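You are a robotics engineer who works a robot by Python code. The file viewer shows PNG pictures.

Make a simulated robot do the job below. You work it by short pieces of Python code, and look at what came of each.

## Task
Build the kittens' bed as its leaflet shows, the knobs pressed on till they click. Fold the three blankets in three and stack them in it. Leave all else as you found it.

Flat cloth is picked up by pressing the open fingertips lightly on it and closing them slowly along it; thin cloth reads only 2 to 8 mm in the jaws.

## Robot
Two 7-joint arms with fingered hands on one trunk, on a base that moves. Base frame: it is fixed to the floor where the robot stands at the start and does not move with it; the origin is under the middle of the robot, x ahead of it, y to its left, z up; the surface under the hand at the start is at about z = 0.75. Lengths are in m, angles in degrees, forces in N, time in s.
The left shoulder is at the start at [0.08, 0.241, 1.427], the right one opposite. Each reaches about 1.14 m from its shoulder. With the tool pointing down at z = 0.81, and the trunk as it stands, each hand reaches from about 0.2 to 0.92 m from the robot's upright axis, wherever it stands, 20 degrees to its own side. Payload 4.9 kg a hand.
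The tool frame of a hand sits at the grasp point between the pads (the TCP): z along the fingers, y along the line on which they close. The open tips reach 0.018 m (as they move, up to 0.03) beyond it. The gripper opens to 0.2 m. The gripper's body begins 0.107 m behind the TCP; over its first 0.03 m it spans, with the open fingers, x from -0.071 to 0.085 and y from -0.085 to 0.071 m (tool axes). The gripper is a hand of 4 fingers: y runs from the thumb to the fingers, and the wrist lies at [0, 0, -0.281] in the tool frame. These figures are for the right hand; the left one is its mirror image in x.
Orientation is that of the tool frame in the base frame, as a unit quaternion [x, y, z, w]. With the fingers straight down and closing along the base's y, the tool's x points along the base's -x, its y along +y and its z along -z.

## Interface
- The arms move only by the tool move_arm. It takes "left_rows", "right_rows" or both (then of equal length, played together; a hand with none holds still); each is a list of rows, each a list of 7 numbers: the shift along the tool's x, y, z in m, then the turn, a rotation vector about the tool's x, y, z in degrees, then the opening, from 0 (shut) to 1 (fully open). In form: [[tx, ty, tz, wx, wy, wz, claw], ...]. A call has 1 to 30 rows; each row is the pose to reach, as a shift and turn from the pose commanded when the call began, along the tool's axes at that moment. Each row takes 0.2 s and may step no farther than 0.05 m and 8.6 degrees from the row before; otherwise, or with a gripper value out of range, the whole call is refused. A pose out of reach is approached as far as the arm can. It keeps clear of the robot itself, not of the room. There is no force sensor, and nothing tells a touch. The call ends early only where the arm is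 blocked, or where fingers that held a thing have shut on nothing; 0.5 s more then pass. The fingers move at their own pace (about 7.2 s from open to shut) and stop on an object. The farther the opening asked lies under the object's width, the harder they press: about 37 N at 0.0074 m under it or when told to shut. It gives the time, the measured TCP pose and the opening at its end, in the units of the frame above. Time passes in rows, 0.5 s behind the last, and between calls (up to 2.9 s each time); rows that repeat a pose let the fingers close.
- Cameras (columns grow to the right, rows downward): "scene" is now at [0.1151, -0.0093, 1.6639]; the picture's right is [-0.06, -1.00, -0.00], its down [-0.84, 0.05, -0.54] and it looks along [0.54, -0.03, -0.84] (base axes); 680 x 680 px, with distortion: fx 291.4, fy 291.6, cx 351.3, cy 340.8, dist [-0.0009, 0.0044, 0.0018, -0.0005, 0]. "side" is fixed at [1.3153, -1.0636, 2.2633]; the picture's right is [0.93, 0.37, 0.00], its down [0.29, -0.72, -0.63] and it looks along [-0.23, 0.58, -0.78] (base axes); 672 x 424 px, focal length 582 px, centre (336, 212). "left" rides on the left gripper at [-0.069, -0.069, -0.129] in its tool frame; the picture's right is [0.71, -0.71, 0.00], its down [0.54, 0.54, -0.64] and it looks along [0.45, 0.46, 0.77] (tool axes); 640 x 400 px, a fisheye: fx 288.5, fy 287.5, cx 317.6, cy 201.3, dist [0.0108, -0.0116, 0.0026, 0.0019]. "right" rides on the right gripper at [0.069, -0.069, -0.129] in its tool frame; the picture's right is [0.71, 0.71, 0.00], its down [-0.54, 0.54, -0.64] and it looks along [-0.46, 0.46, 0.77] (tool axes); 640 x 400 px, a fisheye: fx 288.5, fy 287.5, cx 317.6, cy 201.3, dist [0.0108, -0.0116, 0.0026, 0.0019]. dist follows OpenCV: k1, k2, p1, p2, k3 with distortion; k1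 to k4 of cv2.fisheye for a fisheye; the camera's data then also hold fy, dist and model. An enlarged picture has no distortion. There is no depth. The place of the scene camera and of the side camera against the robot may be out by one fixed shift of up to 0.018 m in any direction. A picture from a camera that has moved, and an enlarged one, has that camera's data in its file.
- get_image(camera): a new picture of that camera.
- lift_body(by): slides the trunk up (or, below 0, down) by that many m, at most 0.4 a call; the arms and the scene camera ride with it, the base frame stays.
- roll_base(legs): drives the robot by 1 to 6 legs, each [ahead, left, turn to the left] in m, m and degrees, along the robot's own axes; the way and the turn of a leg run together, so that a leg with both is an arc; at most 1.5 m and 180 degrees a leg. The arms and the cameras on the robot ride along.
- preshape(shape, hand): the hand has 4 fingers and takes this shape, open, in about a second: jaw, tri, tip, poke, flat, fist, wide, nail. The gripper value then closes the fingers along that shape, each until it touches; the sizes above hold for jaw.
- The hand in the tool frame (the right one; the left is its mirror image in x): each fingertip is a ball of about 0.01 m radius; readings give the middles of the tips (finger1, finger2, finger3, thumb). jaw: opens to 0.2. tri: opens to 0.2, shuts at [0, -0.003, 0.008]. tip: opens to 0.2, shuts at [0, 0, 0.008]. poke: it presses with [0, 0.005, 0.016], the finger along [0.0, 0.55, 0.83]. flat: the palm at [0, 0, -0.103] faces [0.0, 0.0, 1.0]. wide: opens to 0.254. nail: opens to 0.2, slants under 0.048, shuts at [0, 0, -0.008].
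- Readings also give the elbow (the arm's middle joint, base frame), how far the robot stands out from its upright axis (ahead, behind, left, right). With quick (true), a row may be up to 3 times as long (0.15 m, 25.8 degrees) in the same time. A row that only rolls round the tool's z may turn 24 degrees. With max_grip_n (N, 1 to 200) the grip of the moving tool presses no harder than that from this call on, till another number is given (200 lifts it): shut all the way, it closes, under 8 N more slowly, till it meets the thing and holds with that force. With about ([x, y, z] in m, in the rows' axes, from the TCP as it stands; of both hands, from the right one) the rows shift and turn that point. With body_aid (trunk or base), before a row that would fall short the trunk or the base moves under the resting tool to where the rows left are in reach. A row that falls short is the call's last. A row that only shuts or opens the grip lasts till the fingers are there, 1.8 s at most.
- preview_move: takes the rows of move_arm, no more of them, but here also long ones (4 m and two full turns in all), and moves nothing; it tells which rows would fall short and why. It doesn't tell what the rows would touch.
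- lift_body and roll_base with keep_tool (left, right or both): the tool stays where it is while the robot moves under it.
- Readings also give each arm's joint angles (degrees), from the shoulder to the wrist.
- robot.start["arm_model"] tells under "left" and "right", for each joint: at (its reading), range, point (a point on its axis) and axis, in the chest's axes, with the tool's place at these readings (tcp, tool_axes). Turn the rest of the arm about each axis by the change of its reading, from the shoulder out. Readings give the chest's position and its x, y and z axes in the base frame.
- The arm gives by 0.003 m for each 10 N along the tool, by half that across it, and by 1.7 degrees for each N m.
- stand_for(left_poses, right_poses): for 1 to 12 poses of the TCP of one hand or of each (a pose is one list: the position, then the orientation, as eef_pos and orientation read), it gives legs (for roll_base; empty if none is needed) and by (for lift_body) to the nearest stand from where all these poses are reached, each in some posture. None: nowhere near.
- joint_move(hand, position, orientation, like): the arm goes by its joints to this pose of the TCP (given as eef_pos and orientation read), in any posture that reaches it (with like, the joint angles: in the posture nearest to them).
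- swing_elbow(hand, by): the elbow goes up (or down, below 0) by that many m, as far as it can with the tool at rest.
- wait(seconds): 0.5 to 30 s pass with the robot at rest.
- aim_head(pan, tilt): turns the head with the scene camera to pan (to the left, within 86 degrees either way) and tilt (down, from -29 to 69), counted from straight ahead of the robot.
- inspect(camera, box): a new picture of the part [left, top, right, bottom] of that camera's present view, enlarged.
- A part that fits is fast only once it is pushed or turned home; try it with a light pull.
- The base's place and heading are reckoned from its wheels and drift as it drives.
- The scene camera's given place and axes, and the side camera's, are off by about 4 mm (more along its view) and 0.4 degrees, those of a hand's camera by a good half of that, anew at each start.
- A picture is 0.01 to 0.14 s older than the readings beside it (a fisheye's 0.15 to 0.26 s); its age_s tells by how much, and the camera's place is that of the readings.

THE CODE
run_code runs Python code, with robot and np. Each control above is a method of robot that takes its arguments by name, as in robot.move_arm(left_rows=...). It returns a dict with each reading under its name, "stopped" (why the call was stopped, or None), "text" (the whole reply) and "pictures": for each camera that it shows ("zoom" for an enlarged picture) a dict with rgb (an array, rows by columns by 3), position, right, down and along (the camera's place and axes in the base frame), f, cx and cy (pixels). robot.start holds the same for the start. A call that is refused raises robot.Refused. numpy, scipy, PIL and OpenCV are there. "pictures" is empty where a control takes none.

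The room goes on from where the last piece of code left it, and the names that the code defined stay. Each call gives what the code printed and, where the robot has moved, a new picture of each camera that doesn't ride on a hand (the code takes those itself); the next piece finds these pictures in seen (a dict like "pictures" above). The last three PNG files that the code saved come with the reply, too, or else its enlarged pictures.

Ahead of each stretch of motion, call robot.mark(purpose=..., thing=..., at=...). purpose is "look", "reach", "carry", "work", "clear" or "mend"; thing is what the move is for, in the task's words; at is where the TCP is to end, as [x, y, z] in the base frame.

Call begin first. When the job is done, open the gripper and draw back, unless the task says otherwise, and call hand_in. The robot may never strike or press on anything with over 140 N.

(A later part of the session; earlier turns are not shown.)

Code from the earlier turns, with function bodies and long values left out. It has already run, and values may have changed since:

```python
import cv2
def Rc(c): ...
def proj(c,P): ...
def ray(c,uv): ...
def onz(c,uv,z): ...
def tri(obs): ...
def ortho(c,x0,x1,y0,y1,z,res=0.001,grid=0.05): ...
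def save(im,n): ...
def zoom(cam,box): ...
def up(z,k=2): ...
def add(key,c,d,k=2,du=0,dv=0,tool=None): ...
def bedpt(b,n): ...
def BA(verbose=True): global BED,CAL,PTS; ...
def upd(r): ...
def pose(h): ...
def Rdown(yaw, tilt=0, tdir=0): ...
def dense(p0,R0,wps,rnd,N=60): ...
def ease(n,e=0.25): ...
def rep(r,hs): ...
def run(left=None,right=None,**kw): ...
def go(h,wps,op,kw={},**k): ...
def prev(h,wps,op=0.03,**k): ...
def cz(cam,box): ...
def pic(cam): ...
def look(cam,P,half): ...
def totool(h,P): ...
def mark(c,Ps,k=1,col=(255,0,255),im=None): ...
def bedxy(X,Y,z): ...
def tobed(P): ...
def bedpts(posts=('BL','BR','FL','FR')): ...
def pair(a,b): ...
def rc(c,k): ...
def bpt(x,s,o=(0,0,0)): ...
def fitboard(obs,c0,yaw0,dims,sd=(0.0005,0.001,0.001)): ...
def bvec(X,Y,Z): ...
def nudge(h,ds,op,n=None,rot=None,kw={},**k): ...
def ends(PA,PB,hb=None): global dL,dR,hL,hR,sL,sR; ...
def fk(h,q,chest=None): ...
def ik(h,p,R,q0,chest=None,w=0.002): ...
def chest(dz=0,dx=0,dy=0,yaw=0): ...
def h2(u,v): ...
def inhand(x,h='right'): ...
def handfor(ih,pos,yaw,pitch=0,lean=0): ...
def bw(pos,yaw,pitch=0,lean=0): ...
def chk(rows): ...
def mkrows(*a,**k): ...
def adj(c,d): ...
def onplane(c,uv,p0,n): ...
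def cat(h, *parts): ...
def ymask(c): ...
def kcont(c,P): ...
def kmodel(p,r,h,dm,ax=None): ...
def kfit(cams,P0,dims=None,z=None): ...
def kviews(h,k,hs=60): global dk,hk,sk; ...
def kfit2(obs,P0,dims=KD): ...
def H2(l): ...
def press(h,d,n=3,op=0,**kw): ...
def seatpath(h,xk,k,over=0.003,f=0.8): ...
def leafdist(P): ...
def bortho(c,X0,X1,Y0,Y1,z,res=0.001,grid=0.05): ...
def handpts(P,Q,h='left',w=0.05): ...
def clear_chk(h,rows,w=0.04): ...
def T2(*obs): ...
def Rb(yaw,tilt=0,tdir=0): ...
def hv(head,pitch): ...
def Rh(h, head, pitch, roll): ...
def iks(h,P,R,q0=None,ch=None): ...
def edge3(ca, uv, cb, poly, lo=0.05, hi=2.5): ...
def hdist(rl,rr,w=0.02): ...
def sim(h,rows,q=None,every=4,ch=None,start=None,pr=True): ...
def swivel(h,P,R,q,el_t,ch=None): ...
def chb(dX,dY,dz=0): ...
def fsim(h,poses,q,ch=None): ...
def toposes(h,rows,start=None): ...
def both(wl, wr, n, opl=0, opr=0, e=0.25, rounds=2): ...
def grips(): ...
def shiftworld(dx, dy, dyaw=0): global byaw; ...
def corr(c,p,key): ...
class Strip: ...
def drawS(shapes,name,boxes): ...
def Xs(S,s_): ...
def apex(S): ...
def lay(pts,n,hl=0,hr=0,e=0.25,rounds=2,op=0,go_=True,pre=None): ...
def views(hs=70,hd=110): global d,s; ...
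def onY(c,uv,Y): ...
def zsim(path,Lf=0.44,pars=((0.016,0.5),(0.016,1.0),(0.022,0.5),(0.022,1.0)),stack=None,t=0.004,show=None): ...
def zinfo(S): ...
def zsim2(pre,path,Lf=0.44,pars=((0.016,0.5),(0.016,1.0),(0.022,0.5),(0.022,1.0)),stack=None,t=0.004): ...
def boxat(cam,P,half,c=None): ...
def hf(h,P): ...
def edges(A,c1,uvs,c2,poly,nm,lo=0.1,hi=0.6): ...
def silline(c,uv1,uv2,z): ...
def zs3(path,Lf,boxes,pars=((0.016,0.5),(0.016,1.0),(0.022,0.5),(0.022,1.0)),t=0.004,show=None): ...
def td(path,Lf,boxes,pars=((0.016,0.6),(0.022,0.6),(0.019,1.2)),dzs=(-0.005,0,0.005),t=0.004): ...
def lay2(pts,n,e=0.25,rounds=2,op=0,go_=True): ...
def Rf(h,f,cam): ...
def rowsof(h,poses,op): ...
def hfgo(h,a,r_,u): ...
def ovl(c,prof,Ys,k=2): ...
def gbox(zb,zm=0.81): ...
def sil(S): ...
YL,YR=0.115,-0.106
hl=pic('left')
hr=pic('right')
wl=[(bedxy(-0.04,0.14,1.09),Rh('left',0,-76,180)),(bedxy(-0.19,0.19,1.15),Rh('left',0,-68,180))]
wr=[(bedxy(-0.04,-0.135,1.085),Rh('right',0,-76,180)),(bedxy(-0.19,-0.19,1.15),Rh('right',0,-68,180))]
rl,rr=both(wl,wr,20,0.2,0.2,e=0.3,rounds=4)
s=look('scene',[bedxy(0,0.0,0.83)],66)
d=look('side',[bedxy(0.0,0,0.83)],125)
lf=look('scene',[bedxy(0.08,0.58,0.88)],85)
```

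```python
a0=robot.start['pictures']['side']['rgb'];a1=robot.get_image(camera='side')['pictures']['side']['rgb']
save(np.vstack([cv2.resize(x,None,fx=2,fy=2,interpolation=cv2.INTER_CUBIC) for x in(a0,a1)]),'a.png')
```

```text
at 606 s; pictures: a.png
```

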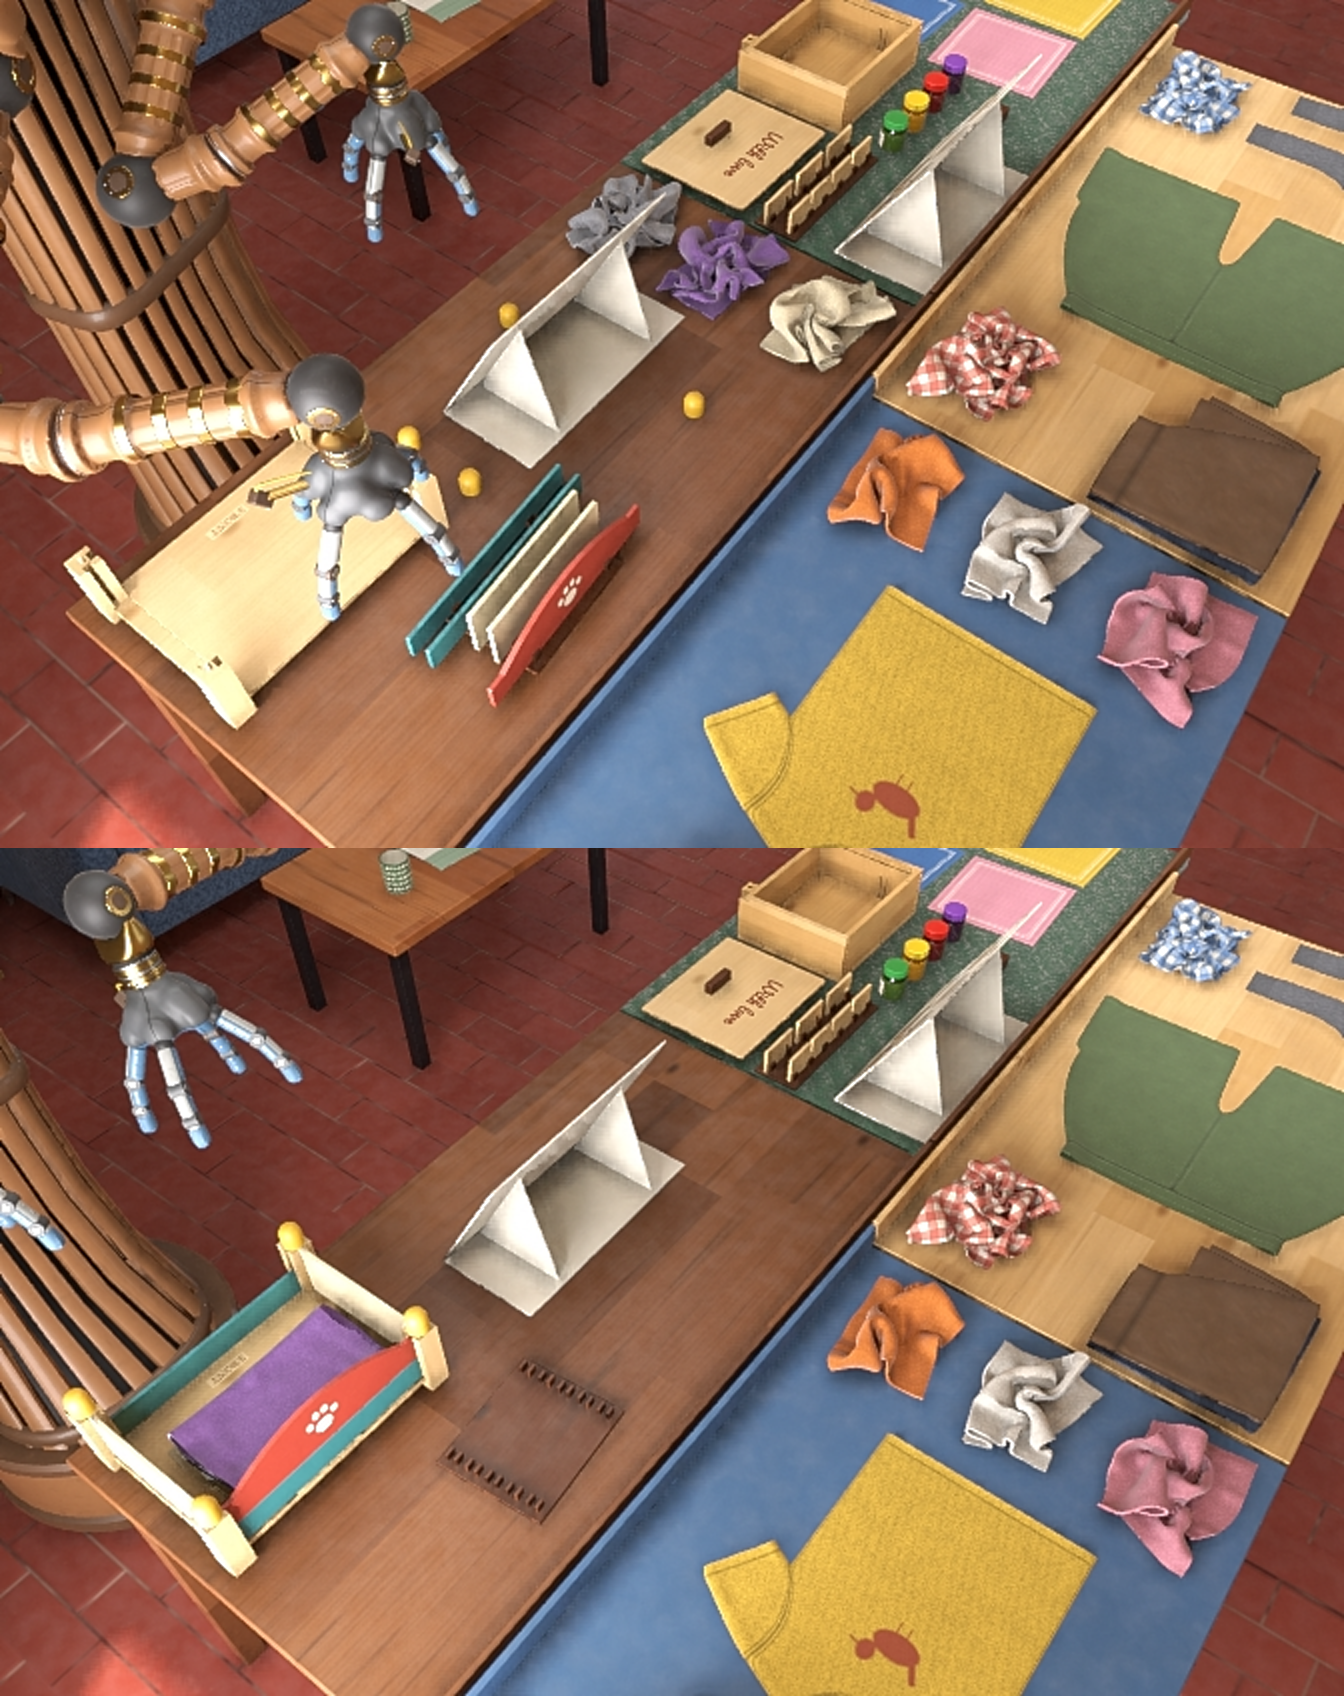

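Request:
hand_in()

```text
Handed in.
```

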